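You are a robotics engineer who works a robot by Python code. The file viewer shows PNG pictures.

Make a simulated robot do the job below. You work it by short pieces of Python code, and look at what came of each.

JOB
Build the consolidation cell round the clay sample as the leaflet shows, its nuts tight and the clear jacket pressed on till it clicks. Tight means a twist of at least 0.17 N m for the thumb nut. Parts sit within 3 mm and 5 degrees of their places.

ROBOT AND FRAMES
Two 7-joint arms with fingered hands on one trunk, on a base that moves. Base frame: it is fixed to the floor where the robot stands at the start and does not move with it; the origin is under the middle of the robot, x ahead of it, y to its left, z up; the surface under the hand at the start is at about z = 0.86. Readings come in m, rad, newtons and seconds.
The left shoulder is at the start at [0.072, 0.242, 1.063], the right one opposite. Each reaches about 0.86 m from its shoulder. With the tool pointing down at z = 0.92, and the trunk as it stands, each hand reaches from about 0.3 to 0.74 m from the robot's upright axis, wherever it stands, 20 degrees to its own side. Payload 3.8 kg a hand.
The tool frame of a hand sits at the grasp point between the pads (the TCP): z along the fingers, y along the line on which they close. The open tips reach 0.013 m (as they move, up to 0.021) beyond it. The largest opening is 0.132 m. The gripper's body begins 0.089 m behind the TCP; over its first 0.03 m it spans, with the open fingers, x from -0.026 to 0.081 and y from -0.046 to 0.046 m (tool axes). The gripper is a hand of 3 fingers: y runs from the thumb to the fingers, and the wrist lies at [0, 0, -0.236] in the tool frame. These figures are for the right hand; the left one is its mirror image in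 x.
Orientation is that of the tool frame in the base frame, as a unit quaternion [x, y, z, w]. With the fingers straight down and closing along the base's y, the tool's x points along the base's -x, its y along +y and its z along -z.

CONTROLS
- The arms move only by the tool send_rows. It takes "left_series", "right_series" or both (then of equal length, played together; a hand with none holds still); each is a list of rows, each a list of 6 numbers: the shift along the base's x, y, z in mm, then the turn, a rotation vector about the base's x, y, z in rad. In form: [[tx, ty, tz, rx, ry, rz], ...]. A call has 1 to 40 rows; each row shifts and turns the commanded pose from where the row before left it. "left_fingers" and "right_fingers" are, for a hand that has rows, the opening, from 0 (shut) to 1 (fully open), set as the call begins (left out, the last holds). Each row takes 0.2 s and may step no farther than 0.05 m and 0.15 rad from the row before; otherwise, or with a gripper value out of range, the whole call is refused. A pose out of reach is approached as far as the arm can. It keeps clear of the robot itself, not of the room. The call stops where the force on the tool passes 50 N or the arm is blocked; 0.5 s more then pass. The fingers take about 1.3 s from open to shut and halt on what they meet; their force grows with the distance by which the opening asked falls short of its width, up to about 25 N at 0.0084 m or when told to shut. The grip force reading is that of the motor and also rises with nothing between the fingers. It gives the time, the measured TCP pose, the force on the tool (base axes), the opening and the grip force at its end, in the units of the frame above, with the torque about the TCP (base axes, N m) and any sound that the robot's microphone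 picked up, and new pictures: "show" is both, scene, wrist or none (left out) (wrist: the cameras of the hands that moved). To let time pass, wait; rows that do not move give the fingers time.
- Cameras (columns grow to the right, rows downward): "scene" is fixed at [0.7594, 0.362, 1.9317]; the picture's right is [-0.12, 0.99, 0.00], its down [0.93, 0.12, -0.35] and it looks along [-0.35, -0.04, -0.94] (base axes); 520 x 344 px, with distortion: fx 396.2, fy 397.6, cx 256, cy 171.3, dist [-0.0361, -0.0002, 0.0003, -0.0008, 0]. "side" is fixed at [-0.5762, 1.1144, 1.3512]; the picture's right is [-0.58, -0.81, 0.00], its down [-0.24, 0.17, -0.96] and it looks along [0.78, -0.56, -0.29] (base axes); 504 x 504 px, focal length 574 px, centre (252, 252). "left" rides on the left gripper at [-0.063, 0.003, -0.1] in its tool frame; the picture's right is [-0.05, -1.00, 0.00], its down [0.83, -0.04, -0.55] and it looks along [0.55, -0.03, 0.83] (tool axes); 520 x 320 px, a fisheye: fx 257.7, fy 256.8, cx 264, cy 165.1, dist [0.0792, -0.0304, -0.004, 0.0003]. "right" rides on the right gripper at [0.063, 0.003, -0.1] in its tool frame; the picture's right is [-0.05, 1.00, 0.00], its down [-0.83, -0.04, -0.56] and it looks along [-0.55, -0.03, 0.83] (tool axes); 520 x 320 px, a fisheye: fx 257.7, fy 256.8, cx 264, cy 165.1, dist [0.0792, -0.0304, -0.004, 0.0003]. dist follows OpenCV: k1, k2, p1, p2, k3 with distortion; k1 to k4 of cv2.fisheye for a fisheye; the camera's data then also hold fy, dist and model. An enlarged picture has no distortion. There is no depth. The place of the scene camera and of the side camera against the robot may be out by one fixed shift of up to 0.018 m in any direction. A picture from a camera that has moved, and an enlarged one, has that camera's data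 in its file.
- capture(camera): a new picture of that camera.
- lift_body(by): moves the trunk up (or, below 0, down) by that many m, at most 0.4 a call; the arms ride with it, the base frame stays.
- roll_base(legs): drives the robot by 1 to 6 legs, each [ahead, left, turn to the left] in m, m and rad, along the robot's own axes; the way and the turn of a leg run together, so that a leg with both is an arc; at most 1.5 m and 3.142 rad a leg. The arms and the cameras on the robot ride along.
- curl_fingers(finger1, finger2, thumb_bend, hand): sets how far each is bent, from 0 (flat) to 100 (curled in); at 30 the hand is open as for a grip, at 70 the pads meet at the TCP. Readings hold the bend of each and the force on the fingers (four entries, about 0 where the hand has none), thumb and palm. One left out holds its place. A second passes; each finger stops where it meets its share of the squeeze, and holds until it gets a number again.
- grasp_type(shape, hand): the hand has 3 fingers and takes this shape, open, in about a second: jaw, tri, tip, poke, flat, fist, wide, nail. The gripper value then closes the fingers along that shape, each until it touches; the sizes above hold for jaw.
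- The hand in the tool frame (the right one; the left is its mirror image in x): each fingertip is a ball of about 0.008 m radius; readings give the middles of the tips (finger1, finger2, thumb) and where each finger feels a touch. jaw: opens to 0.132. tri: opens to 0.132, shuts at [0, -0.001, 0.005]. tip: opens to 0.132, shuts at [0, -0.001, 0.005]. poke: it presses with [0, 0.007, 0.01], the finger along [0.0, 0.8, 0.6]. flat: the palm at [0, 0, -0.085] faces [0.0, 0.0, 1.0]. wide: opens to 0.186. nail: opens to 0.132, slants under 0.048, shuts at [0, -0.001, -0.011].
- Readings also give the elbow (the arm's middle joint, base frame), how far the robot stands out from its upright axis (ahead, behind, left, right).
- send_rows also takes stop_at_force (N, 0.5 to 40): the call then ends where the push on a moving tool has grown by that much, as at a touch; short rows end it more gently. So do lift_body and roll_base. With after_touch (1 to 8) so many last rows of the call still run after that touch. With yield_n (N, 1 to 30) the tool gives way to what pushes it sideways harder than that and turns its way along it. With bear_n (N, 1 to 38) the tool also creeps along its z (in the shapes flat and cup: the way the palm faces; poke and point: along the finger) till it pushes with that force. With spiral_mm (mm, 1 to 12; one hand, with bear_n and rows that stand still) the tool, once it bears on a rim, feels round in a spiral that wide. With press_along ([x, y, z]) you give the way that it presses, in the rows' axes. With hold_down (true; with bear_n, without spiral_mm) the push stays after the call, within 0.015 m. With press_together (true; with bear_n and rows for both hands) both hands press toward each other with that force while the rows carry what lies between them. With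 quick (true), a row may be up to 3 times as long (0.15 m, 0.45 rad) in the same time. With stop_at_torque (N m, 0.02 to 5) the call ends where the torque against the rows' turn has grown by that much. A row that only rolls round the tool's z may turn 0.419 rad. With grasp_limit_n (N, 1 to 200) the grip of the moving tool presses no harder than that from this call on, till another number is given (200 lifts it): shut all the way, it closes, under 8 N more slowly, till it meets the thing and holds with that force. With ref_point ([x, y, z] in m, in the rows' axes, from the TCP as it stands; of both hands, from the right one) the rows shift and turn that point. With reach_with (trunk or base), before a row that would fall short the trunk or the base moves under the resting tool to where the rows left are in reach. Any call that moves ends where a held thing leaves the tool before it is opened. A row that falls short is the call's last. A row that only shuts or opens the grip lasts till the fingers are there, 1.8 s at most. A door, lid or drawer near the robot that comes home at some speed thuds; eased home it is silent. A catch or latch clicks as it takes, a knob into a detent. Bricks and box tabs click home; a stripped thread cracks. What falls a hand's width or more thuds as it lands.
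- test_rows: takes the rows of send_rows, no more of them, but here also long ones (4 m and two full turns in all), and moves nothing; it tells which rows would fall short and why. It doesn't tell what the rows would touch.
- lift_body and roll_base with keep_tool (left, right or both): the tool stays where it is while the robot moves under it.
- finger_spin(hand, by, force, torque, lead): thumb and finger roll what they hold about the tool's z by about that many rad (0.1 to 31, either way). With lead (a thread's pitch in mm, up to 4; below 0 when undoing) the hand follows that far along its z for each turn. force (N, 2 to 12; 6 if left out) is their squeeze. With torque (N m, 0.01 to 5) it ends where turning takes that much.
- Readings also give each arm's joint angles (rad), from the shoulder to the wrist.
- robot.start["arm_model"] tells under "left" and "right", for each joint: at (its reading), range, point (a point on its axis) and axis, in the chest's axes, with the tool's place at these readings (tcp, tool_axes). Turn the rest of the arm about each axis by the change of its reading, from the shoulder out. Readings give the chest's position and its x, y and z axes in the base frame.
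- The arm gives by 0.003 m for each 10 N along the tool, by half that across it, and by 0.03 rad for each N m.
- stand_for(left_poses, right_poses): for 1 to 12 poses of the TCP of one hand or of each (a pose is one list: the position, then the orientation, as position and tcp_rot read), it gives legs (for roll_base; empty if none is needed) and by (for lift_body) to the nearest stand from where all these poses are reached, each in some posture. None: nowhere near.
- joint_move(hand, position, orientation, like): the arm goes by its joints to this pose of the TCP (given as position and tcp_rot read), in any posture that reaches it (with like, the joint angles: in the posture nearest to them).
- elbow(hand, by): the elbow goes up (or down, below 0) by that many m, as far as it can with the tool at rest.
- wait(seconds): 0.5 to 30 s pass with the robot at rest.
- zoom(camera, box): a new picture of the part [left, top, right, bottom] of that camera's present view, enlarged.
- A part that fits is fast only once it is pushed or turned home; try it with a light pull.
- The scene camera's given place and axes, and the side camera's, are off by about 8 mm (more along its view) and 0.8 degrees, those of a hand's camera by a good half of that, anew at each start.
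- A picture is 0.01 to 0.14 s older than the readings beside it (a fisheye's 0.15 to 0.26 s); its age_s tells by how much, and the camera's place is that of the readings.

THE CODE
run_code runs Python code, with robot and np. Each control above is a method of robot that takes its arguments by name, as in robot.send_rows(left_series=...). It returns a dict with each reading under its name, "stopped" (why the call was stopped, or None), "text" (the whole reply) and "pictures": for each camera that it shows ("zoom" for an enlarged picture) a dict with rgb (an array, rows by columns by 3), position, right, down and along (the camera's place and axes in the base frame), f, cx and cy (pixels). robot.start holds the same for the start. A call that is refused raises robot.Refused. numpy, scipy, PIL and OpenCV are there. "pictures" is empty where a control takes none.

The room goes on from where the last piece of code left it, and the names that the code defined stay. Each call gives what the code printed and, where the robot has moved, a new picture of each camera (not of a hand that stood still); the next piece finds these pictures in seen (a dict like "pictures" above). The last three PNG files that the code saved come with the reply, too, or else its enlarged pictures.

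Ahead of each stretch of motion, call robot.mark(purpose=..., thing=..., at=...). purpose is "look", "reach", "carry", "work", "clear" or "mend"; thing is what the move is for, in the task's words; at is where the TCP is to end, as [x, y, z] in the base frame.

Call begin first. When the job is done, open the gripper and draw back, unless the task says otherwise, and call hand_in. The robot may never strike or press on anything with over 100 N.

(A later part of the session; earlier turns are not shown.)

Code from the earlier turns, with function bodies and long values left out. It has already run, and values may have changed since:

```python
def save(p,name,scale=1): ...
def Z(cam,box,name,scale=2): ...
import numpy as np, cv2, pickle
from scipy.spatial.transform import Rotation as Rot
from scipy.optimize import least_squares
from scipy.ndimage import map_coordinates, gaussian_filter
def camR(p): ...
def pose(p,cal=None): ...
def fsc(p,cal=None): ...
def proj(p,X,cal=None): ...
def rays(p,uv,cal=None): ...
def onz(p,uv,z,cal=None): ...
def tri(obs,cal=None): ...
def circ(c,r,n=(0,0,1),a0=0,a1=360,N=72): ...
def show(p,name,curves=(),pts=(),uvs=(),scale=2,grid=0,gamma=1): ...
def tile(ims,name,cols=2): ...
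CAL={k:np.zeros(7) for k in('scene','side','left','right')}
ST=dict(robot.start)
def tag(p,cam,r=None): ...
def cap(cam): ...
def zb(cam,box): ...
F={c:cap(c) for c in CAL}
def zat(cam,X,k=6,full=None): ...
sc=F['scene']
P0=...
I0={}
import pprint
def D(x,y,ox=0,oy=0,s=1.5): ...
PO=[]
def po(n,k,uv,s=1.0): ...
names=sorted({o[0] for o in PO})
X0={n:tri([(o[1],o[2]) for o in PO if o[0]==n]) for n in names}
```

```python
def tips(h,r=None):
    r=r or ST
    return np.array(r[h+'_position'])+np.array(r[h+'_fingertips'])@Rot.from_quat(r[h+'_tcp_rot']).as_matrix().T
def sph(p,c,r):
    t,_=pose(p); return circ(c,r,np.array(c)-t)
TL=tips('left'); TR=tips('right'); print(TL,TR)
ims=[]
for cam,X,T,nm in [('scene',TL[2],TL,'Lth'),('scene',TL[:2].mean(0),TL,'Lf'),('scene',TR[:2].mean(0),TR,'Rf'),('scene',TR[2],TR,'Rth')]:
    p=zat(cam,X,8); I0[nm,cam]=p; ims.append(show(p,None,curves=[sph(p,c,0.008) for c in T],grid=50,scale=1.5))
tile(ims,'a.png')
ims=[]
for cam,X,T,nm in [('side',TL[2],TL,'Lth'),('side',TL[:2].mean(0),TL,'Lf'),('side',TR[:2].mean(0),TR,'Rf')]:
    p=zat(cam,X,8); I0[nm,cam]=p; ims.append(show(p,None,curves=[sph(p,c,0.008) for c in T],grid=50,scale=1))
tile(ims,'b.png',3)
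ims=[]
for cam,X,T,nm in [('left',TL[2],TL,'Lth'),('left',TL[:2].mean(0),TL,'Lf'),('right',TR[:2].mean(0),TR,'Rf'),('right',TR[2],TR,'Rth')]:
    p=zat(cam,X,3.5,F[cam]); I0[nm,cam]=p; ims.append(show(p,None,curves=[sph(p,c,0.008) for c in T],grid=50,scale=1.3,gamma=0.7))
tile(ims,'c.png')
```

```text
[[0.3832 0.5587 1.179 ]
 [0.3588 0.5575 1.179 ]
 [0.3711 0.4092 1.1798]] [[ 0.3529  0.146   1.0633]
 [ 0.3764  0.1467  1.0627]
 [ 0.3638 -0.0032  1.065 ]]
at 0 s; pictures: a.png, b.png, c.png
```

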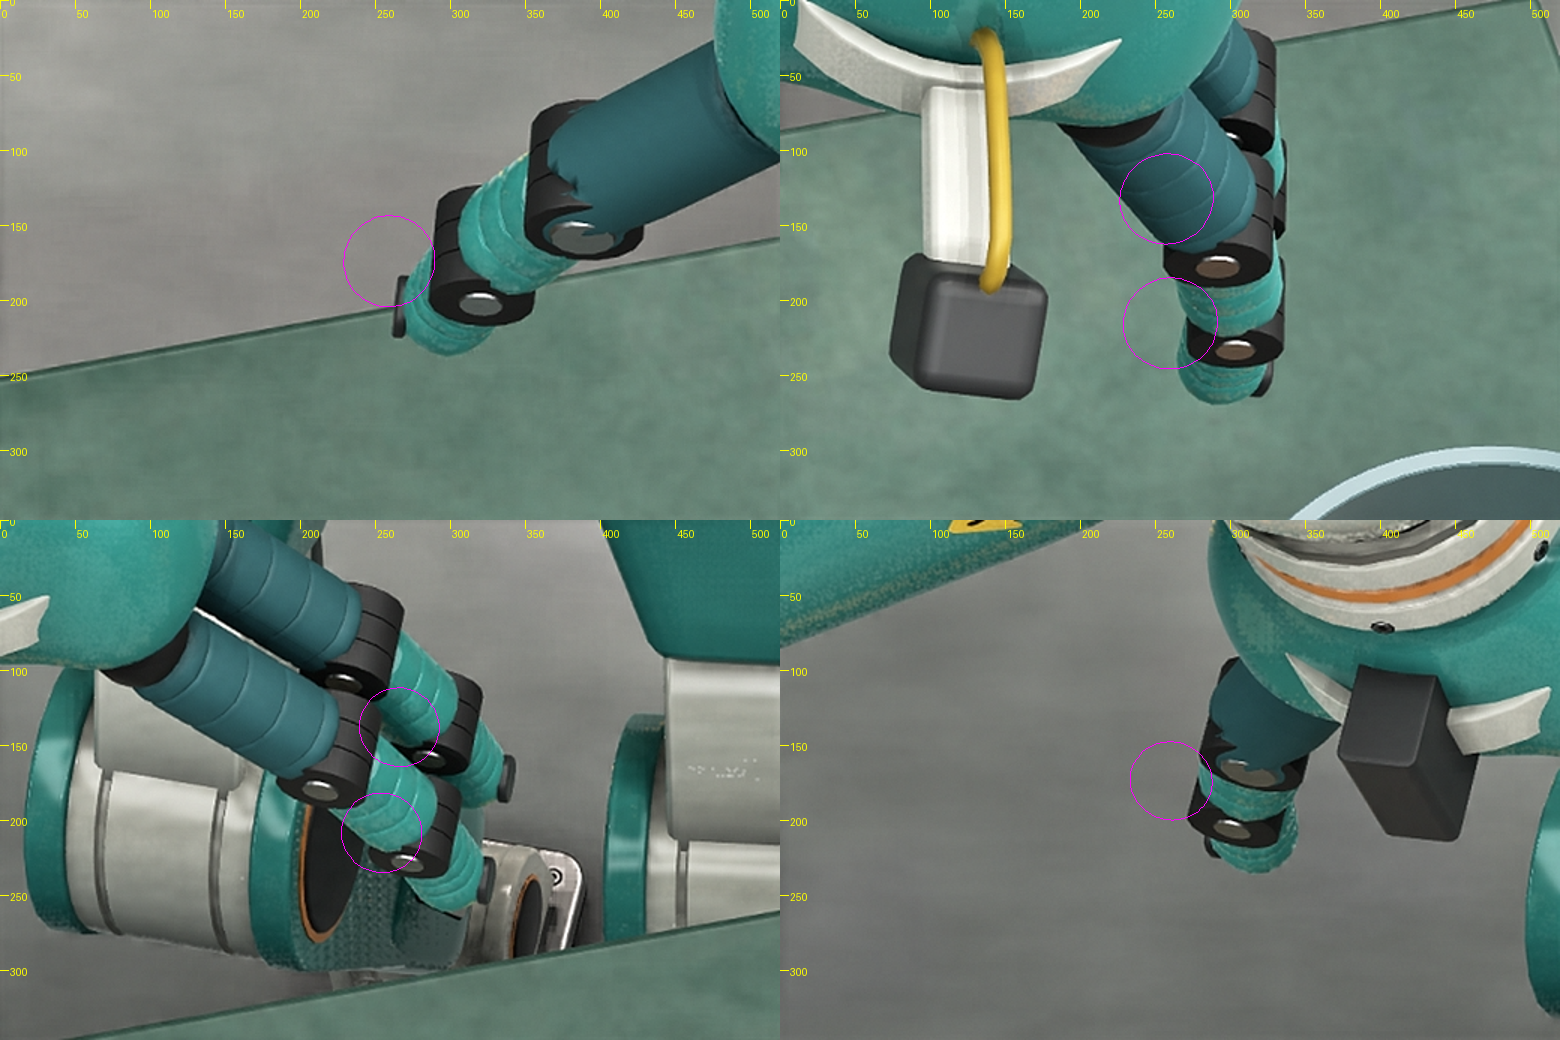

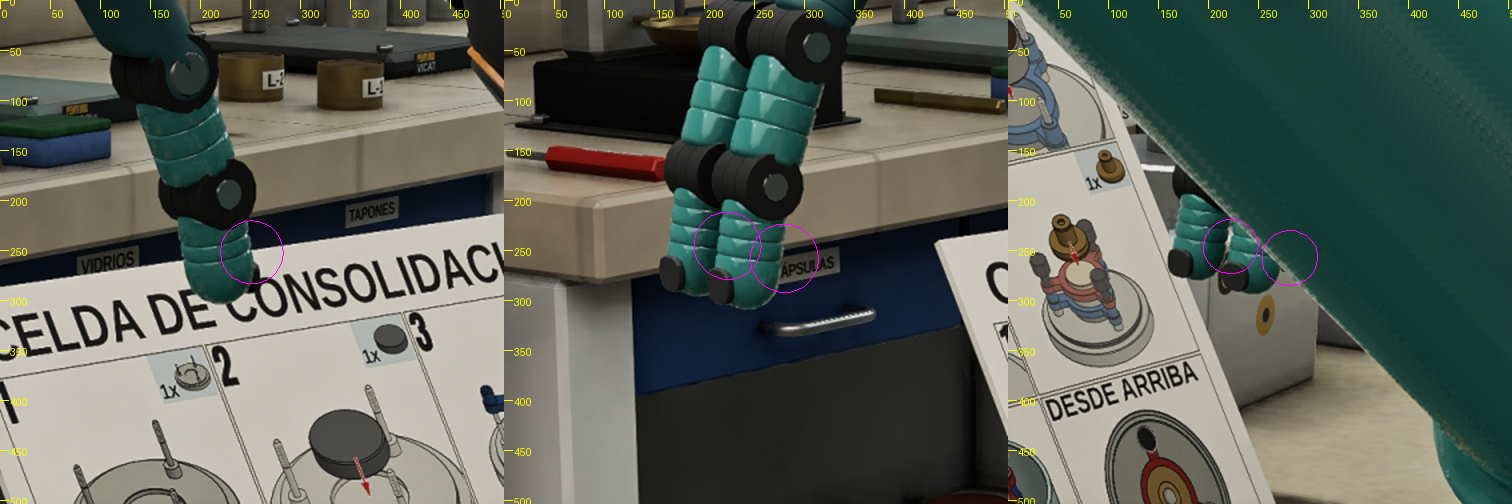

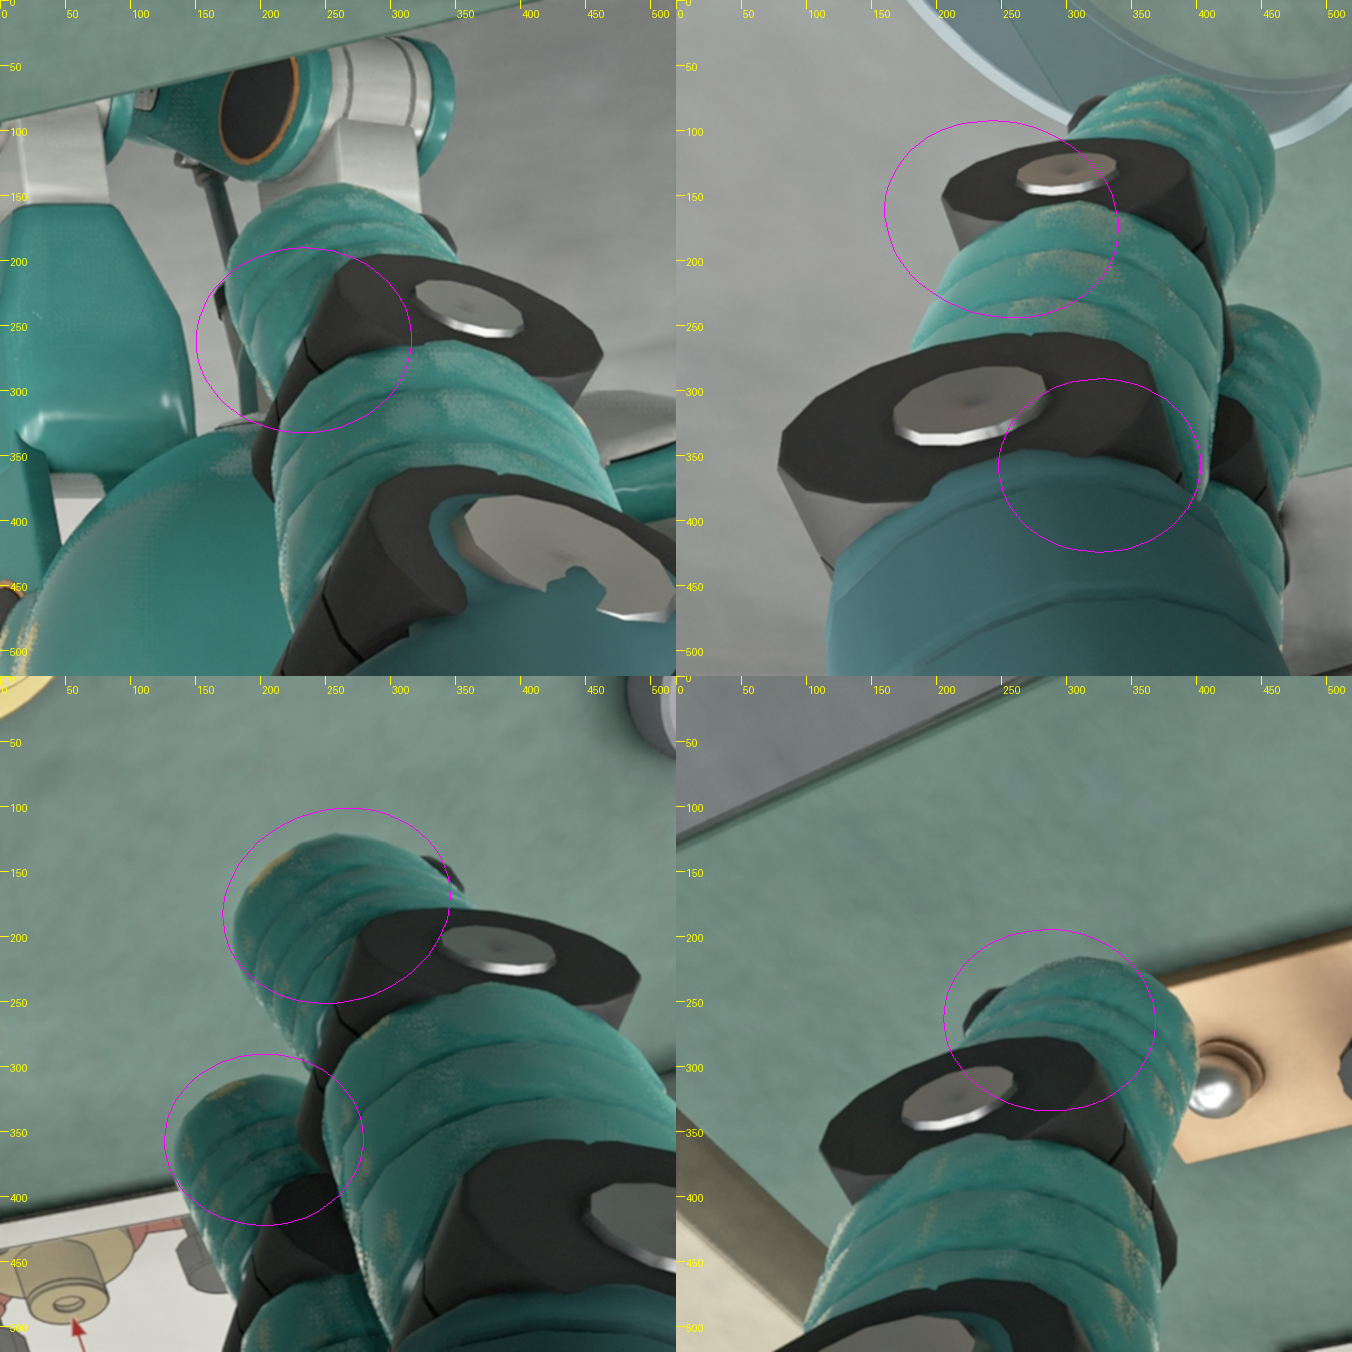

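```python
for h in('left','right'):
    p=F[h]; print(h,p['position'],p['toolR'].T@(p['position']-p['toolp']), (p['toolR'].T@camR(p)).T)
def ntips(h,r=None):
    r=r or ST; s=-1 if h=='left' else 1
    return np.array(r[h+'_position'])+np.array([[s*.012,.0744,.005],[-s*.012,.0744,.005],[0,-.0748,.004]])@Rot.from_quat(r[h+'_tcp_rot']).as_matrix().T
TL=ntips('left'); TR=ntips('right')
KO=[] # known points (X,pic,uv,sigma)
def ko(X,k,uv,s): KO.append((np.array(X),I0[k] if isinstance(k,tuple) else k,np.array(uv,float),s))
ko(TL[2],('Lth','scene'),D(448,312),4); ko(TL[0],('Lf','scene'),D(1221,361,780),4)
ko(TR[1],('Rf','scene'),D(447,872,0,520),4); ko(TR[0],('Rf','scene'),D(472,771,0,520),4); ko(TR[2],('Rth','scene'),D(1258,835,780,520),4)
ko(TL[2],('Lth','side'),(219,273),4); ko(TL[1],('Lf','side'),(244,276),4); ko(TL[0],('Lf','side'),(187,263),4); ko(TR[1],('Rf','side'),(189,254),4); ko(TR[0],('Rf','side'),(241,266),4)
ko(TL[2],('Lth','left'),D(334,273,0,0,1.3),8); ko(TL[0],('Lf','left'),D(1163,169,676,0,1.3),8); ko(TL[1],('Lf','left'),D(1223,389,676,0,1.3),8)
ko(TR[0],('Rf','right'),D(344,929,0,676,1.3),8); ko(TR[1],('Rf','right'),D(270,1158,0,676,1.3),8); ko(TR[2],('Rth','right'),D(1097,1044,676,676,1.3),8)
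cams=list(CAL)
def ba0():
    names=sorted({o[0] for o in PO})
    x0=np.r_[np.zeros(28),np.concatenate([tri([(o[1],o[2]) for o in PO if o[0]==n])[0] for n in names])]
    def un(x): return {c:x[7*i:7*i+7] for i,c in enumerate(cams)},{n:x[28+3*i:31+3*i] for i,n in enumerate(names)}
    def res(x):
        cal,X=un(x); r=[]
        for n,p,uv,s in PO: r+=list((proj(p,X[n],cal)[0]-uv)/s)
        for Y,p,uv,s in KO: r+=list((proj(p,Y,cal)[0]-uv)/s)
        for c in cams:
            f=c in('scene','side'); r+=list(cal[c][:3]/(0.012 if f else 0.004))+list(cal[c][3:6]/(0.01 if f else 0.006))+[cal[c][6]/0.003]
        for g in(('sA','sB','sC'),('b1','b2','b3'),('n1','n2','n3'),('nb1','nb2','nb3')):
            r+=[(X[g[0]][2]-X[g[1]][2])/0.0003,(X[g[0]][2]-X[g[2]][2])/0.0003]
        return np.array(r)
    s=least_squares(res,x0,x_scale=0.001,loss='soft_l1',f_scale=2); cal,X=un(s.x)
    print('rms',np.sqrt(np.mean(s.fun**2)))
    for n,p,uv,sg in PO:
        e=proj(p,X[n],cal)[0]-uv
        if np.abs(e).max()>2*sg: print(n,p['cam'],e)
    for Y,p,uv,sg in KO: print('K',p['cam'],proj(p,Y,cal)[0]-uv)
    return cal,X
CAL,X=ba0()
for c in cams: print(c,CAL[c])
for n in X: print(n,X[n])
```

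```text
left [0.4336 0.4863 1.2831] [-0.0627  0.0026 -0.0994] [[-0.0531 -0.9986 -0.    ]
 [ 0.8315 -0.0442 -0.5537]
 [ 0.5529 -0.0294  0.8327]]
right [0.3035 0.0752 1.1711] [ 0.061   0.0029 -0.1025] [[-0.0521  0.9986 -0.0019]
 [-0.8313 -0.0444 -0.554 ]
 [-0.5534 -0.0273  0.8325]]
rms 0.561808841441601
K scene [ 1.4797 -4.0278]
K scene [1.1584 0.8161]
K scene [4.2987 2.8864]
K scene [ 1.6117 -0.1212]
K scene [-2.0681 -1.6171]
K side [-2.8637 -4.7548]
K side [-2.8552 -1.27  ]
K side [ 3.6615 -1.2521]
K side [-2.7025  2.9868]
K side [2.8465 5.1197]
K left [1.0668 4.3762]
K left [ 2.3067 -7.0935]
K left [2.9298 1.0588]
K right [-0.5776 -7.5302]
K right [-0.8936 -0.956 ]
K right [-3.6289 10.2885]
scene [-0.0043 -0.0061  0.0119 -0.0091 -0.0026 -0.0013 -0.0003]
side [-0.0105 -0.0045  0.003  -0.002  -0.0002  0.0005 -0.0015]
left [ 0.0009  0.0072 -0.0099 -0.0067  0.0055 -0.004  -0.0013]
right [ 0.0027 -0.0009 -0.0005 -0.0035 -0.0001  0.0136  0.0004]
b1 [0.5022 0.6971 0.8956]
b2 [0.5202 0.7895 0.8956]
b3 [0.5906 0.7277 0.8956]
ball [ 0.4856 -0.1102  0.8789]
cap [0.3674 0.1759 0.8899]
n1 [0.4532 0.0513 0.8974]
n2 [ 0.464  -0.0026  0.8974]
n3 [ 0.4748 -0.0569  0.8973]
nb1 [0.4235 0.0737 0.8691]
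nb2 [0.4721 0.0833 0.8691]
nb3 [ 0.467  -0.1421  0.8692]
r1 [0.543  0.6114 0.8934]
r2 [0.601  0.6831 0.8781]
r3 [0.6334 0.5951 0.8771]
sA [0.5621 0.3547 0.9269]
sB [0.5334 0.4438 0.9269]
sC [0.6249 0.4243 0.9269]
sample [0.3811 0.5286 0.8794]
stone [0.3872 0.3562 0.8712]
at 0 s; pictures: none, as the robot has not moved
```

```python
src2=r'''
def edges(p,c,r,n=(0,0,1),a0=0,a1=360,N=60,w=5,sign=0,thr=6,sig=0.8,ch=None):
    """edge points near a projected circle; sign +1: brighter outward"""
    C=circ(c,r,n,a0,a1,N); C2=circ(c,r,n,a0+0.1,a1+0.1,N); Co=circ(c,r*1.01,n,a0,a1,N)
    u=proj(p,C); tg=proj(p,C2)-u; tg/=np.linalg.norm(tg,axis=1)[:,None]; nm=np.c_[tg[:,1],-tg[:,0]]
    nm*=np.sign(np.sum(nm*(proj(p,Co)-u),1))[:,None]
    a=np.asarray(p['rgb']).astype(float)
    if ch is not None: a=ch(a)[...,None]
    a=gaussian_filter(a,(sig,sig,0)); s=np.arange(-w-1,w+1.01,0.25); out=[]
    for q,m,t in zip(u,nm,tg):
        if not(w+2<q[0]<a.shape[1]-w-3 and w+2<q[1]<a.shape[0]-w-3): continue
        pr=0
        for o in(-1,0,1):
            pts=q+s[:,None]*m+o*t
            pr=pr+np.stack([map_coordinates(a[...,k],[pts[:,1],pts[:,0]],order=1) for k in range(a.shape[2])],1)/3
        g=(pr[8:]-pr[:-8])/2; ss=s[4:-4]
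        gm=np.linalg.norm(g,axis=1) if sign==0 else sign*g.sum(1)/np.sqrt(a.shape[2])
        i=int(np.argmax(gm))
        if gm[i]<thr or i<1 or i>len(ss)-2: continue
        j0,j1=max(0,i-4),min(len(ss),i+5); ww=np.clip(gm[j0:j1]-0.7*gm[i],0,None)
        out.append(q+m*(ww@ss[j0:j1]/ww.sum()))
    return np.array(out).reshape(-1,2)
def cres(p,uv,c,r,n=(0,0,1),cal=None):
    c=np.array(c,float); n=np.array(n,float); n=n/np.linalg.norm(n)
    t,d=rays(p,uv,cal); X=t+d*(((c-t)@n)/(d@n))[:,None]; e=X-c; e/=np.linalg.norm(e,axis=1)[:,None]
    u=proj(p,c+r*e,cal); tg=proj(p,c+r*e+1e-5*np.cross(n,e),cal)-u; tg/=np.linalg.norm(tg,axis=1)[:,None]
    return (uv[:,0]-u[:,0])*tg[:,1]-(uv[:,1]-u[:,1])*tg[:,0]
def fitc(p,c,r,n=(0,0,1),free='xyr',ws=(8,4,2.5),arcs=((0,360),),**k):
    c=np.array(c,float)
    for w in ws:
        uv=np.vstack([edges(p,c,r,n,a0,a1,N=max(8,int((a1-a0)/5)),w=w,**k) for a0,a1 in arcs])
        def un(x):
            v=dict(x=c[0],y=c[1],z=c[2],r=r); v.update(dict(zip(free,x))); return np.array([v['x'],v['y'],v['z']]),v['r']
        x0=[dict(x=c[0],y=c[1],z=c[2],r=r)[f] for f in free]
        s=least_squares(lambda x:cres(p,uv,*un(x),n),x0,x_scale=1e-3,loss='cauchy',f_scale=max(0.6,w/4)); c,r=un(s.x)
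    g=np.abs(s.fun)<1.5
    return c,r,uv[g],float(np.sqrt(np.mean(s.fun[g]**2)))
'''
open('lib.py','a').write(src2); exec(src2)
B=(X['sA']+X['sB']+X['sC'])/3; print(B,[np.linalg.norm(X[k]-B) for k in('sA','sB','sC')])
def zon(p,uv,xy):
    t,d=rays(p,uv); d=d[0]; s=((np.array(xy[:2])-t[:2])@d[:2])/(d[:2]@d[:2]); Q=t+s*d
    return round(Q[2],4), round(float(np.cross(np.r_[d[:2],0]/np.linalg.norm(d[:2]),np.r_[Q[:2]-np.array(xy[:2]),0])[2]),4)
sdir=lambda c:(lambda v:v/np.linalg.norm(v))(np.r_[(pose(F['side'])[0]-c)[:2],0])
p=I0['base','side']
# heights along the near side of the base
for nm,uv,r in [('bottom',(389,553),0.078),('flange top',(389,503),0.078),('boss top',(389,465),0.068),('recess far top',(389,342),-0.030),('recess far bottom',(389,356),-0.030),('boss far',(389,299),-0.068)]:
    print(nm,zon(p,D(*uv),B+r*sdir(B)))
for nm,uv,r in [('collar bottom',(352,453),0.007),('collar top',(352,425),0.007),('thread start',(350,349),0.003)]:
    print(nm,zon(p,D(*uv),X['sB']+r*sdir(B)))
sc=I0['base','scene']
for r,z in[(0.030,0.881),(0.068,0.881),(0.0775,0.875)]:
    c,rr,uv,e=fitc(sc,np.r_[B[:2],z],r); print(c,rr,len(uv),e)
for k,c,r in[('stone',X['stone'],0.028),('sample',X['sample'],0.0245),('sample',X['sample'],0.0265),('pale',np.array([0.686,0.517,0.872]),0.0245)]:
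    for cam in('scene','side','left'):
        if (k,cam) in I0:
            try: cc,rr,uv,e=fitc(I0[k,cam],c,r); print(k,cam,cc,round(rr,4),len(uv),round(e,2))
            except Exception as ex: print(k,cam,ex)
```

```text
[0.5735 0.4076 0.9269] [np.float64(0.05410412388513707), np.float64(0.05395180635113791), np.float64(0.054097092147464707)]
bottom (np.float64(0.86), 0.0011)
flange top (np.float64(0.874), 0.0008)
boss top (np.float64(0.881), 0.0006)
recess far top (np.float64(0.882), -0.0001)
recess far bottom (np.float64(0.8778), -0.0)
boss far (np.float64(0.8822), -0.0004)
collar bottom (np.float64(0.8817), 0.0002)
collar top (np.float64(0.8896), -0.0)
thread start (np.float64(0.9096), 0.0)
[0.5736 0.4077 0.881 ] 0.03114423715506954 52 0.14328472216417537
[0.5737 0.4077 0.881 ] 0.06934610822282507 42 0.17543203909704977
[0.5735 0.4078 0.875 ] 0.07946268355226711 72 0.18803227521896076
stone scene [0.3871 0.3564 0.8712] 0.0295 72 0.19
stone side [0.3863 0.3565 0.8712] 0.0301 62 0.53
stone left [0.3864 0.3562 0.8712] 0.0295 71 0.39
sample scene [0.3806 0.5293 0.8794] 0.025 72 0.07
sample side [0.379  0.53   0.8794] 0.0269 65 0.3
sample left [0.3802 0.5285 0.8794] 0.025 72 0.06
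sample scene [0.3806 0.5293 0.8794] 0.025 72 0.07
sample side [0.379  0.53   0.8794] 0.0269 64 0.3
sample left [0.3802 0.5285 0.8794] 0.025 72 0.06
pale scene [0.6875 0.5168 0.872 ] 0.0246 72 0.07
pale side [0.6846 0.5183 0.872 ] 0.0249 72 0.64
at 0 s; pictures: none, as the robot has not moved
```

```python
def wid(p,uvl,uvr,c):
    t,d=rays(p,[uvl,uvr]); a=np.arctan2(d[:,1],d[:,0]); L=np.linalg.norm((np.array(c)-t)[:2]); return round(2*L*np.sin(abs(a[0]-a[1])/2),4)
Bc=np.array([0.5736,0.4077,0.882])
p=I0['stone','side']; c=np.array([0.3868,0.3563,0.87])
print('stone w',wid(p,D(267.5,1145,0,756),D(501,1145,0,756),c),'bottom',zon(p,D(385,1210,0,756),c+0.0297*sdir(c)),'top far',zon(p,D(384,1084,0,756),c-0.029*sdir(c)),'side top',zon(p,D(384,1171,0,756),c+0.0297*sdir(c)))
p=I0['sample','side']; c=np.array([0.3804,0.529,0.88])
print('sample w',wid(p,D(1026,1150,756,756),D(1257,1150,756,756),c),'bottom',zon(p,D(1141,1235,756,756),c+0.027*sdir(c)),'clay',zon(p,D(1141,1155,756,756),c+0.025*sdir(c)),zon(p,D(1141,1072,756,756),c-0.025*sdir(c)))
p=I0['red','side']; c=np.array([0.6875,0.5168,0.87])
print('pale w',wid(p,D(551,1000,0,756),D(728,1000,0,756),c),'bottom',zon(p,D(640,1043,0,756),c+0.0245*sdir(c)),'top far',zon(p,D(640,948,0,756),c-0.024*sdir(c)))
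p=I0['cap','side']; c=X['cap']
print('cap w',wid(p,D(283,425),D(494,425),c),'stem',wid(p,D(339,380),D(443,380),c),'socket',wid(p,D(373,332),D(412,332),c),'bottom',zon(p,D(388,472),c+0.0245*sdir(c)),'flange top',zon(p,D(390,422),c+0.012*sdir(c)),'top',zon(p,D(392,332),c))
p=I0['ball','side']; c=X['n1']
print('nut w',wid(p,D(857,450,756),D(941,450,756),c),'shank',wid(p,D(874,500,756),D(918,500,756),c),'bottom',zon(p,D(896,518,756),c+0.0055*sdir(c)),'head bottom',zon(p,D(898,479,756),c+0.011*sdir(c)))
c=X['ball']; print('ball w',wid(p,D(1163,367,756),D(1213.5,367,756),c))
p=I0['base','side']; print('stud w',wid(p,D(340.5,385),D(361,385),X['sB']),'recess',wid(p,D(279,380),D(500,380),Bc),'boss',wid(p,D(136,388),D(643,388),Bc))
Bl=(X['b1']+X['b2']+X['b3'])/3; print('blue',Bl,[(np.linalg.norm(X[k]-Bl).round(4),np.degrees(np.arctan2(*(X[k]-Bl)[1::-1])).round(1)) for k in('b1','b2','b3')])
p=I0['blue','side']; c=X['b2']
print('post w',wid(p,D(931,410,756),D(999,410,756),c),'boss w',wid(p,D(926,452,756),D(1013,452,756),c),'boss top',zon(p,D(968,447,756),c+0.0095*sdir(c)),'boss bottom',zon(p,D(968,478,756),c+0.0095*sdir(c)),'hole',wid(p,D(947,382,756),D(976,382,756),c))
for r in(0.0275,0.036): print(fitc(I0['blue','scene'],np.r_[Bl[:2],0.8826],r)[:2])
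Rd=(X['r1']+X['r2']+X['r3'])/3; nR=np.cross(X['r2']-X['r1'],X['r3']-X['r1']); nR/=np.linalg.norm(nR)*np.sign(nR[2]); print('red',Rd,nR,np.degrees(np.arccos(nR[2])),[(np.linalg.norm(X[k]-Rd).round(4),np.degrees(np.arctan2(*(X[k]-Rd)[1::-1])).round(1)) for k in('r1','r2','r3')])
for r in(0.0255,0.036): print(fitc(I0['red','scene'],Rd,r,nR)[:2])
p=I0['red','side']; c=X['r2']; print('red boss bottom',zon(p,D(180,1211,0,756),c+0.0095*sdir(c)))
p=I0['blue','side']; 
print('board corner',tri([(p,D(1051,663,756)),(I0['blue','scene'],D(1528,419,780))]))
print('rail end',tri([(p,D(935,547,756)),(I0['blue','scene'],D(1394,108,780))]),tri([(p,D(813,501,756)),(I0['blue','scene'],D(1446,249,780))]))
for r in (0.069,0.073):
    for cam in('scene','left'): print('jacket',cam,fitc(I0['jacket',cam],[0.343,0.70,0.915],r,ws=(4,3,2))[:2])
ims=[]
for cam,Xq in[('scene',X['b2']),('scene',X['sB']),('scene',X['r2']),('side',X['sB'])]:
    p=zat(cam,Xq,20); ims.append(show(p,None,grid=50,scale=1.3))
tile(ims,'a.png')
```

```text
stone w 0.0596 bottom (np.float64(0.8605), -0.0006) top far (np.float64(0.8717), -0.0) side top (np.float64(0.871), -0.0003)
sample w 0.0542 bottom (np.float64(0.8607), 0.0007) clay (np.float64(0.8798), 0.0003) (np.float64(0.8798), -0.0001)
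pale w 0.0493 bottom (np.float64(0.8602), 0.0008) top far (np.float64(0.8717), -0.0006)
cap w 0.0568 stem 0.0279 socket 0.0104 bottom (np.float64(0.8588), -0.0006) flange top (np.float64(0.8685), -0.0005) top (np.float64(0.89), 0.0001)
nut w 0.0246 shank 0.0129 bottom (np.float64(0.8698), -0.0005) head bottom (np.float64(0.8837), -0.0004)
ball w 0.0158
stud w 0.0054 recess 0.0611 boss 0.14
blue [0.5377 0.7381 0.8956] [(np.float64(0.0542), np.float64(-130.9)), (np.float64(0.0543), np.float64(108.8)), (np.float64(0.054), np.float64(-11.1))]
post w 0.0146 boss w 0.0187 boss top (np.float64(0.8835), 0.0001) boss bottom (np.float64(0.876), 0.0008) hole 0.0062
(array([0.5378, 0.7385, 0.8826]), np.float64(0.02802232587081633))
(array([0.5378, 0.7386, 0.8826]), np.float64(0.035673010188260475))
red [0.5925 0.6299 0.8829] [0.1868 0.0579 0.9807] 11.278474976671028 [(np.float64(0.0538), np.float64(-159.5)), (np.float64(0.0541), np.float64(80.9)), (np.float64(0.054), np.float64(-40.3))]
(array([0.5927, 0.6299, 0.8829]), np.float64(0.02576599418167121))
(array([0.5928, 0.6299, 0.8829]), np.float64(0.035572382272317744))
red boss bottom (np.float64(0.871), 0.0027)
board corner (array([0.5445, 0.8165, 0.8354]), [49.2, 49.2])
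rail end (array([0.4791, 0.811 , 0.8759]), [0.13, 0.13]) (array([0.5207, 0.825 , 0.8753]), [0.24, 0.24])
jacket scene (array([0.3441, 0.7001, 0.915 ]), np.float64(0.07124340108315828))
jacket left (array([0.3445, 0.6995, 0.915 ]), np.float64(0.07123164578906171))
jacket scene (array([0.3441, 0.7001, 0.915 ]), np.float64(0.07124336453852086))
jacket left (array([0.3445, 0.6995, 0.915 ]), np.float64(0.07123197061946782))
at 0 s; pictures: a.png
```

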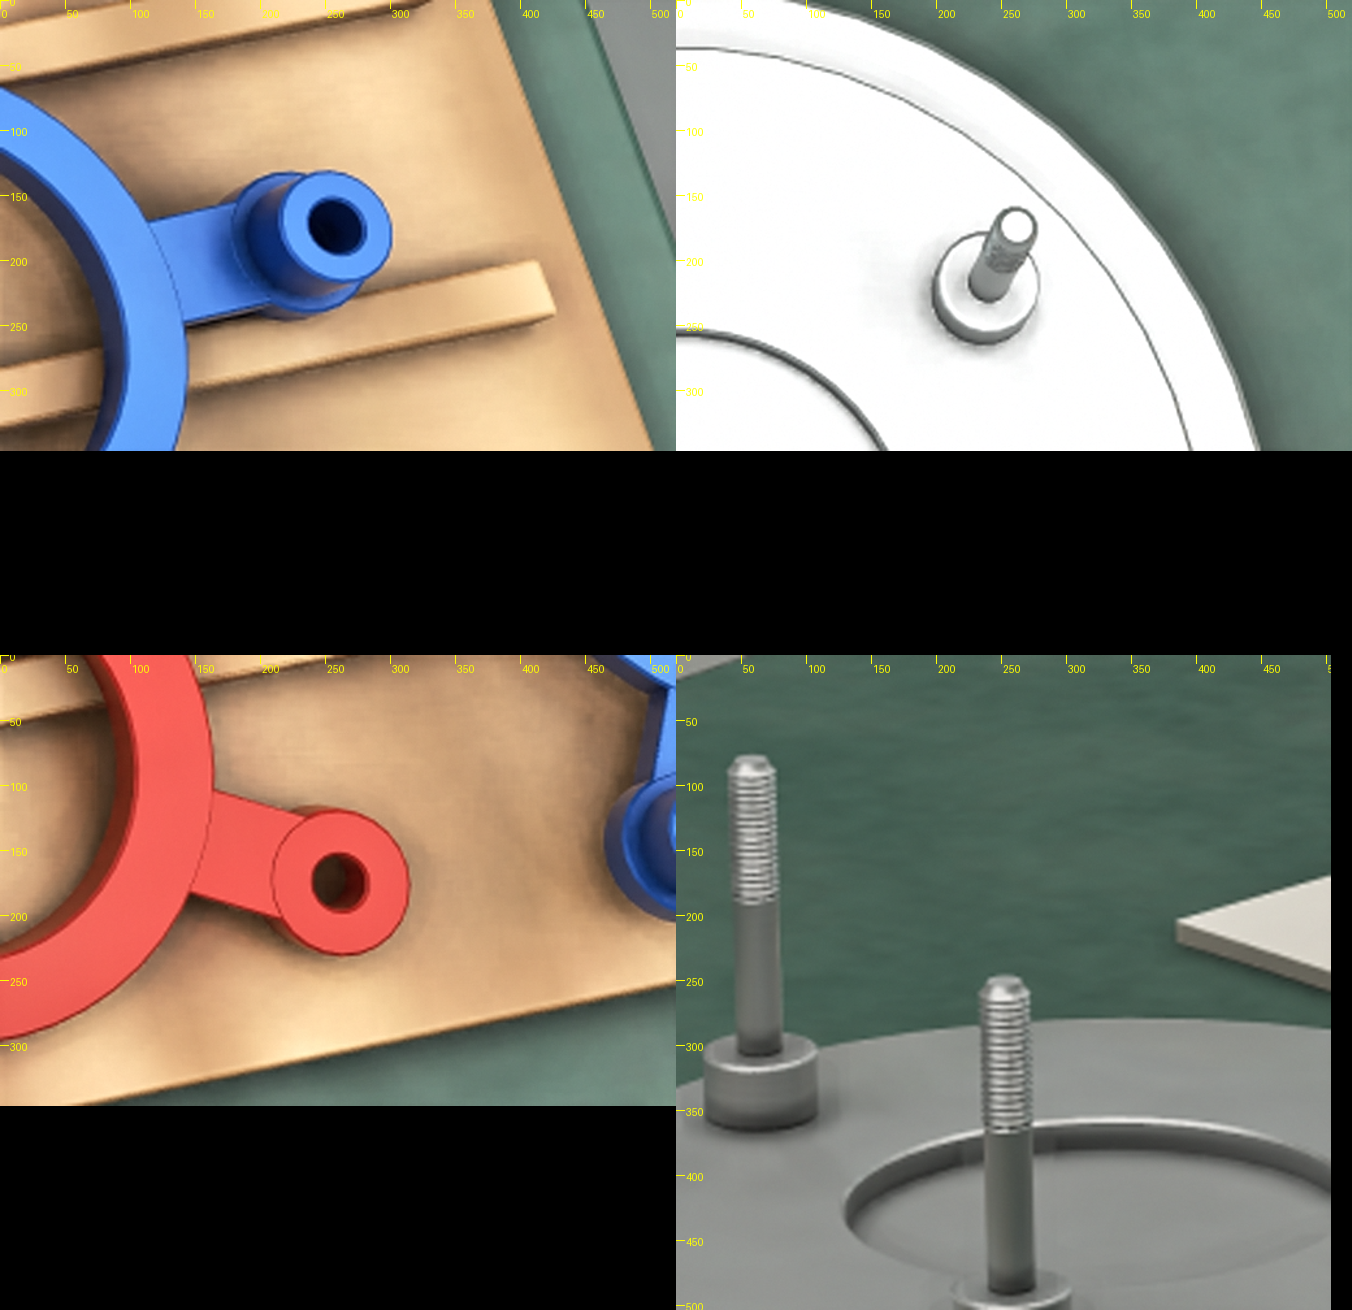

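```python
def Rz(a): return Rot.from_euler('z',a,degrees=True)
R0=Rot.from_quat([0,1,0,0])
def ori(psi): return Rz(psi)*R0
def PS(x,y,z,psi): return [float(x),float(y),float(z)]+[float(v) for v in ori(psi).as_quat()]
sc=F['scene']; sd=F['side']
print('leaflet top left',tri([(sc,(238,268.5)),(sd,(221.3,175.5))]))
print('leaflet bottom left',tri([(sc,(243,227)),(sd,(262,285))]),onz(sc,[(243,227),(90,234),(244,300)],0.862))
print('table',onz(sc,[(57,176),(402,115),(470,309)],0.86))
Lp=[PS(.387,.356,.88,10),PS(.574,.408,.90,10),PS(.574,.408,.98,10),PS(.538,.738,.885,20),PS(.38,.529,.88,10),PS(.593,.63,.885,20),PS(.6875,.517,.875,10),PS(.344,.70,.90,20)]
Rp=[PS(.453,.051,.89,180),PS(.486,-.11,.885,180),PS(.367,.176,.885,180),PS(.625,.424,.95,200),PS(.533,.444,.95,200),PS(.574,.408,.97,200)]
for a in(dict(left_poses=Lp),dict(right_poses=Rp),dict(left_poses=Lp,right_poses=Rp)):
    r=robot.stand_for(**a); print(r['text'])
p=zb('scene',[130,90,280,190]); save(p,'a.png',2)
p=zb('side',[300,280,504,504]); save(p,'b.png',2)
```

```text
leaflet top left (array([0.6637, 0.3032, 1.1071]), [5.02, 5.02])
leaflet bottom left (array([0.5174, 0.281 , 0.8428]), [2.4, 2.4]) [[ 0.5202  0.2804  0.862 ]
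 [ 0.592  -0.1397  0.862 ]
 [ 0.7113  0.3089  0.862 ]]
table [[ 0.4365 -0.2849  0.86  ]
 [ 0.1138  0.7221  0.86  ]
 [ 0.6649  0.898   0.86  ]]
legs: [[0.15, 0.225, 0.0]]
by: 0.1
legs: [[0.075, 0.375, 0.0]]
by: 0.0
legs: None
by: None
at 0 s; pictures: scene, side, a.png, b.png
```

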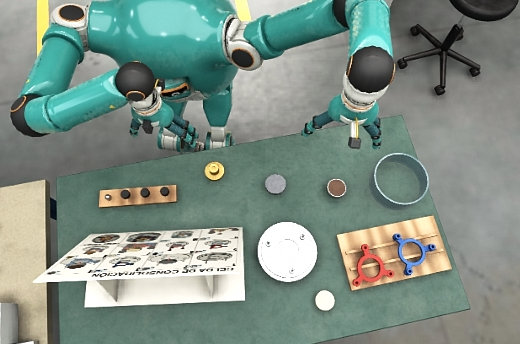

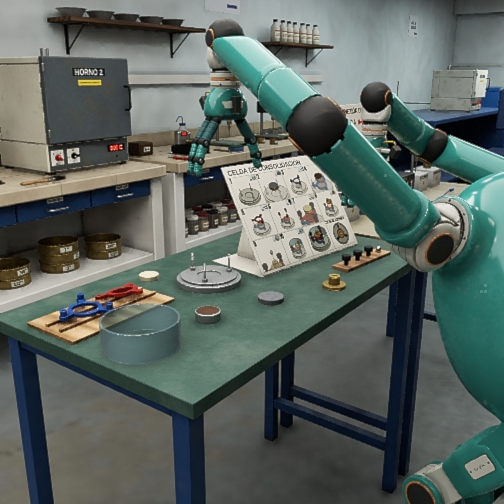

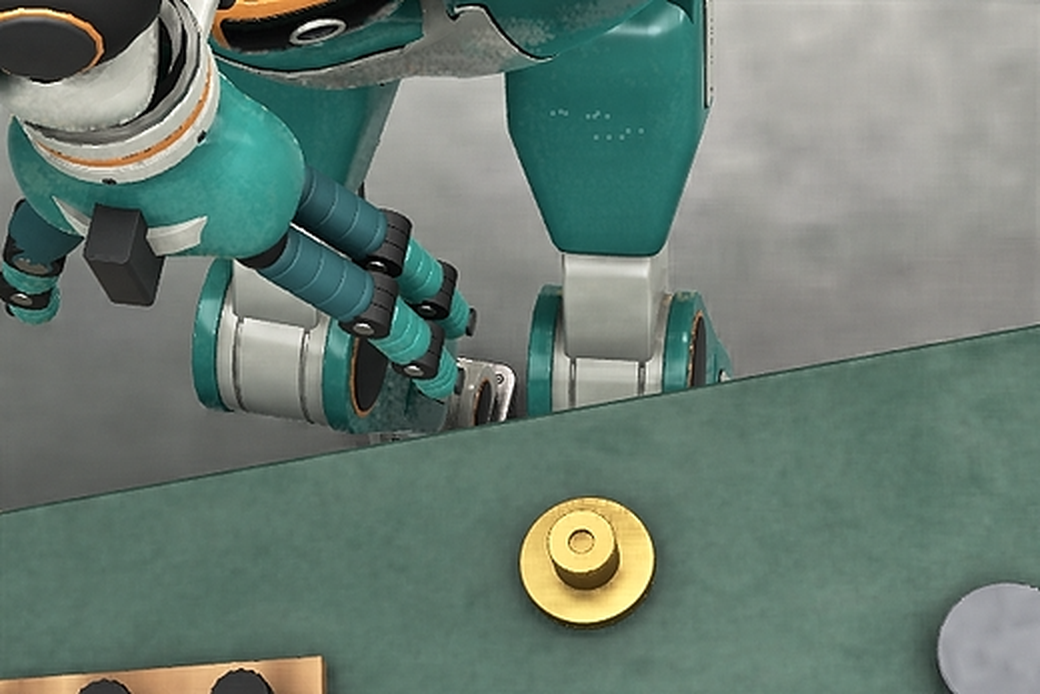

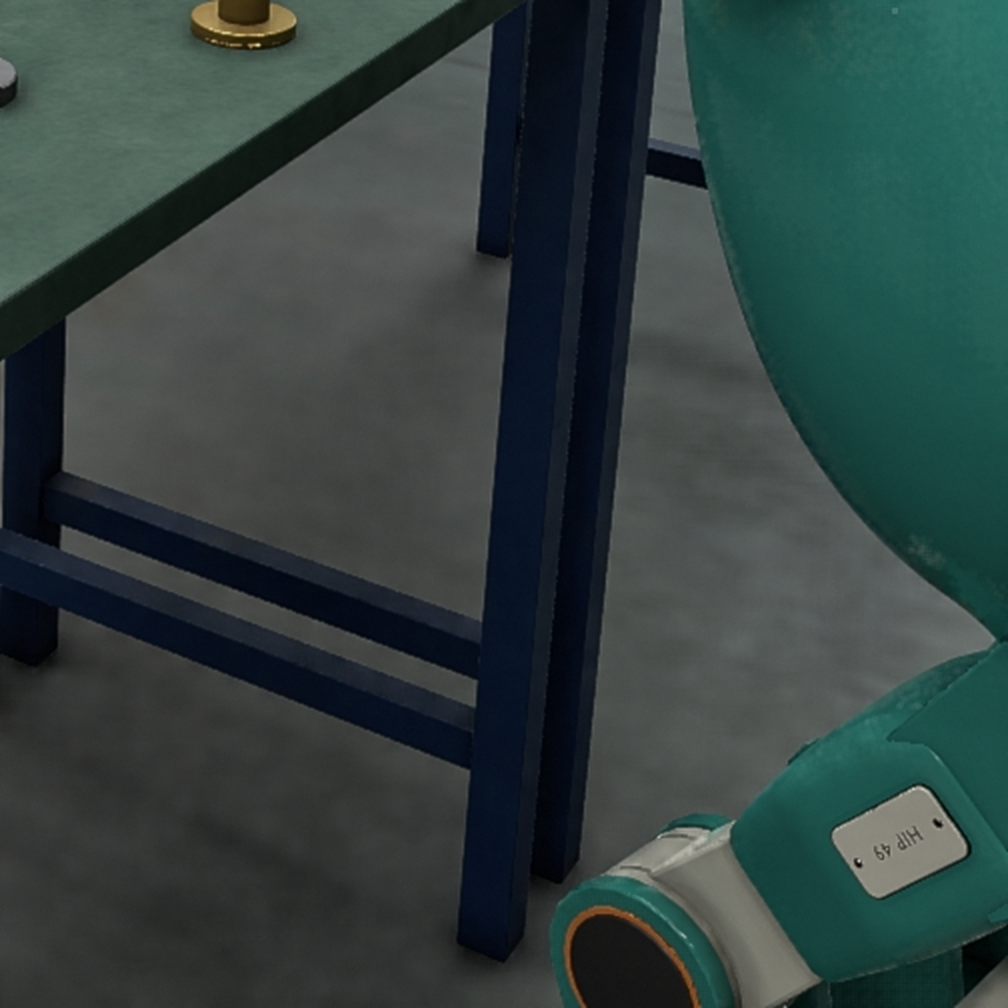

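```python
src3=r'''
AM=robot.start['arm_model']
def fk(h,q,full=False):
    m=AM[h]; R=np.eye(3); t=np.zeros(3); pts=[]; ax=[]
    for i in range(7):
        a=np.array(m['axis'][i]); a=a/np.linalg.norm(a); p=np.array(m['point'][i])
        pts.append(R@p+t); ax.append(R@a)
        th=q[i]-m['at'][i]; K=np.array([[0,-a[2],a[1]],[a[2],0,-a[0]],[-a[1],a[0],0]]); Ri=np.eye(3)+np.sin(th)*K+(1-np.cos(th))*K@K
        t=t+R@(p-Ri@p); R=R@Ri
    P=R@np.array(m['tcp'])+t; O=R@np.array(m['tool_axes']).T
    return (P,O,np.array(pts),np.array(ax)) if full else (P,O)
def ik(h,P,O,q0,mar=0.05,it=120):
    rg=np.array(AM[h]['range']); lo,hi=rg[:,0]+mar,rg[:,1]-mar; q=np.clip(np.array(q0,float),lo,hi)
    for k in range(it):
        p,o,pts,ax=fk(h,q,True); e=np.r_[P-p,0.3*Rot.from_matrix(O@o.T).as_rotvec()]
        if np.linalg.norm(e)<2e-4: break
        J=np.vstack([np.cross(ax,p-pts).T,0.3*ax.T]); act=np.ones(7,bool)
        for _ in range(3):
            Ja=J*act; dq=Ja.T@np.linalg.solve(Ja@Ja.T+4e-4*np.eye(6),e)
            b=((q<=lo+1e-6)&(dq<0))|((q>=hi-1e-6)&(dq>0))
            if not b.any(): break
            act&=~b
        q=np.clip(q+dq*min(1,0.3/(np.abs(dq).max()+1e-9)),lo,hi)
    return q,float(np.linalg.norm(e))
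'''
open('lib.py','a').write(src3); exec(src3)
print(onz(sd,[(0,0)],0.86))
for uv in[(437,280),(441,320),(455,355),(480,385),(500,400),(411,470)]:
    t,d=rays(sd,uv); d=d[0]
    print(uv,[ (t+d*(y-t[1])/d[1]).round(3) for y in(0.0,0.08,0.15)])
for uv in[(175,95),(190,93)]: print(uv,[onz(sc,uv,z)[0].round(3) for z in(0.8,0.86,0.95,1.0)])
print('knee',[onz(sc,(219,146),z)[0].round(3) for z in(0.35,0.45,0.55)])
for h in('left','right'):
    p,o,pts,ax=fk(h,AM[h]['at'],True); print(pts, np.linalg.norm(pts[3]-pts[1]),np.linalg.norm(pts[5]-pts[3]))
print(robot.stand_for(left_poses=Lp[:6]+Lp[7:],right_poses=Rp)['text'])
print(robot.stand_for(left_poses=Lp[:6]+Lp[7:])['text'])
print(robot.stand_for(left_poses=Lp,right_poses=Rp[:3])['text'])
print(robot.stand_for(left_poses=Lp,right_poses=Rp[3:])['text'])
print(robot.stand_for(left_poses=Lp,right_poses=[Rp[0]]+Rp[2:])['text'])
```

```text
[[-5.0465  2.1928  0.86  ]]
(437, 280) [array([0.201, 0.   , 0.89 ]), array([0.144, 0.08 , 0.924]), array([0.095, 0.15 , 0.953])]
(441, 320) [array([0.179, 0.   , 0.795]), array([0.123, 0.08 , 0.835]), array([0.075, 0.15 , 0.87 ])]
(455, 355) [array([0.13 , 0.   , 0.722]), array([0.079, 0.08 , 0.767]), array([0.034, 0.15 , 0.807])]
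(480, 385) [array([0.058, 0.   , 0.676]), array([0.011, 0.08 , 0.725]), array([-0.029,  0.15 ,  0.768])]
(500, 400) [array([0.006, 0.   , 0.663]), array([-0.037,  0.08 ,  0.712]), array([-0.074,  0.15 ,  0.756])]
(411, 470) [array([0.222, 0.   , 0.341]), array([0.163, 0.08 , 0.414]), array([0.112, 0.15 , 0.478])]
(175, 95) [array([ 0.093, -0.009,  0.8  ]), array([0.127, 0.01 , 0.86 ]), array([0.179, 0.038, 0.95 ]), array([0.208, 0.054, 1.   ])]
(190, 93) [array([0.079, 0.039, 0.8  ]), array([0.115, 0.056, 0.86 ]), array([0.168, 0.081, 0.95 ]), array([0.197, 0.095, 1.   ])]
knee [array([0.064, 0.091, 0.35 ]), array([0.107, 0.108, 0.45 ]), array([0.151, 0.124, 0.55 ])]
[[ 0.02    0.1739  0.    ]
 [ 0.0329  0.2416  0.0044]
 [ 0.0074  0.3162  0.0603]
 [-0.0316  0.4827  0.2106]
 [ 0.0144  0.499   0.2975]
 [ 0.1385  0.4827  0.4565]
 [ 0.1633  0.4827  0.4074]] 0.323740482485586 0.298999698996504
[[ 0.02   -0.1739  0.    ]
 [ 0.0359 -0.2331  0.0317]
 [ 0.1102 -0.229   0.0935]
 [ 0.2741 -0.1934  0.2474]
 [ 0.2605 -0.1064  0.2943]
 [ 0.1849  0.072   0.3527]
 [ 0.2096  0.072   0.3036]] 0.32379286588805506 0.2991352369748505
legs: [[0.075, 0.375, 0.0], [0.0, 0.0, 0.262]]
by: 0.1
legs: [[0.15, 0.15, 0.0]]
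by: 0.1
legs: [[0.15, 0.225, 0.0]]
by: 0.1
legs: [[0.15, 0.3, 0.0], [0.0, 0.0, 0.262]]
by: 0.1
legs: None
by: None
at 0 s; pictures: scene, side
```

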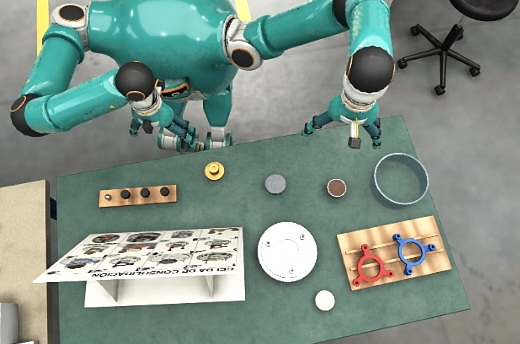

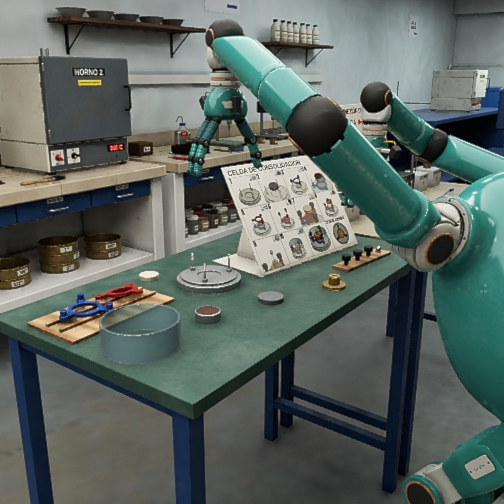

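```python
LOG=[]
def upd(r,pr=True):
    global ST
    if 'left_position' in r: ST=dict(ST); ST.update({k:v for k,v in r.items() if k!='pictures'})
    LOG.append({k:v for k,v in r.items() if k!='pictures'})
    if pr: print(r['text'])
    return r
robot.mark(purpose='reach',thing='grey porous stone',at=[0.371,0.484,1.284])
r=upd(robot.lift_body(by=0.1))
F1={c:cap(c) for c in CAL}
for h in('left','right'):
    p=F1[h]; print(h,p['position'],p['toolR'].T@(p['position']-p['toolp']))
```

```text
time_s: 1.8
left_position: [0.3735, 0.4826, 1.2811]
left_tcp_rot: [0.0, 1.0, 0.0, -0.002]
left_ft_force: [1.1, 0.3, 0.3]
left_torque: [-0.03, 0.0, -0.02]
left_gripper_width: 0.1318
left_grip_force: 0.0
left_shape: jaw
left_bend: [30.0, 30.0, 30.0]
left_finger forces: [0.0, 0.0, 0.1, 0.0, 0.0, 0.0]
left_fingertips: [[-0.0123, 0.075, 0.0047], [0.0121, 0.0738, 0.0047], [-0.0002, -0.0745, 0.0039]]
left_joint angles: [-0.106, 2.454, 0.332, 1.129, -0.757, 1.855, -1.646]
left_elbow: [0.0927, 0.4421, 1.4145]
right_position: [0.3681, 0.0744, 1.168]
right_tcp_rot: [0.001, 1.0, -0.001, -0.001]
right_ft_force: [0.4, -0.6, 0.0]
right_torque: [-0.02, 0.03, -0.02]
right_gripper_width: 0.1319
right_grip_force: 0.0
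right_shape: jaw
right_bend: [30.0, 30.0, 30.0]
right_finger forces: [0.0, 0.0, 0.1, 0.0, 0.0, 0.1]
right_fingertips: [[0.0117, 0.074, 0.0052], [-0.0118, 0.0747, 0.0058], [0.0005, -0.0752, 0.0038]]
right_joint angles: [1.925, 0.367, -0.852, 1.477, 1.747, -2.011, 0.031]
right_elbow: [0.3456, -0.1931, 1.2736]
trunk travel left (down, up): [-0.475, 0.007]
robot x, y, heading: [-0.0031, -0.0006, -0.0]
stands out: [0.46, 0.28, 0.566, 0.304]
chest position: [-0.0101, 0.0004, 1.1781]
chest axes: [[0.9871, -0.0002, -0.1602], [0.0001, 1.0, -0.0004], [0.1602, 0.0003, 0.9871]]
left [0.4358 0.4859 1.3823] [-0.0619  0.0033 -0.1014]
right [0.3048 0.0765 1.2691] [ 0.0635  0.0018 -0.101 ]
at 2 s; pictures: scene, right, left, side
```

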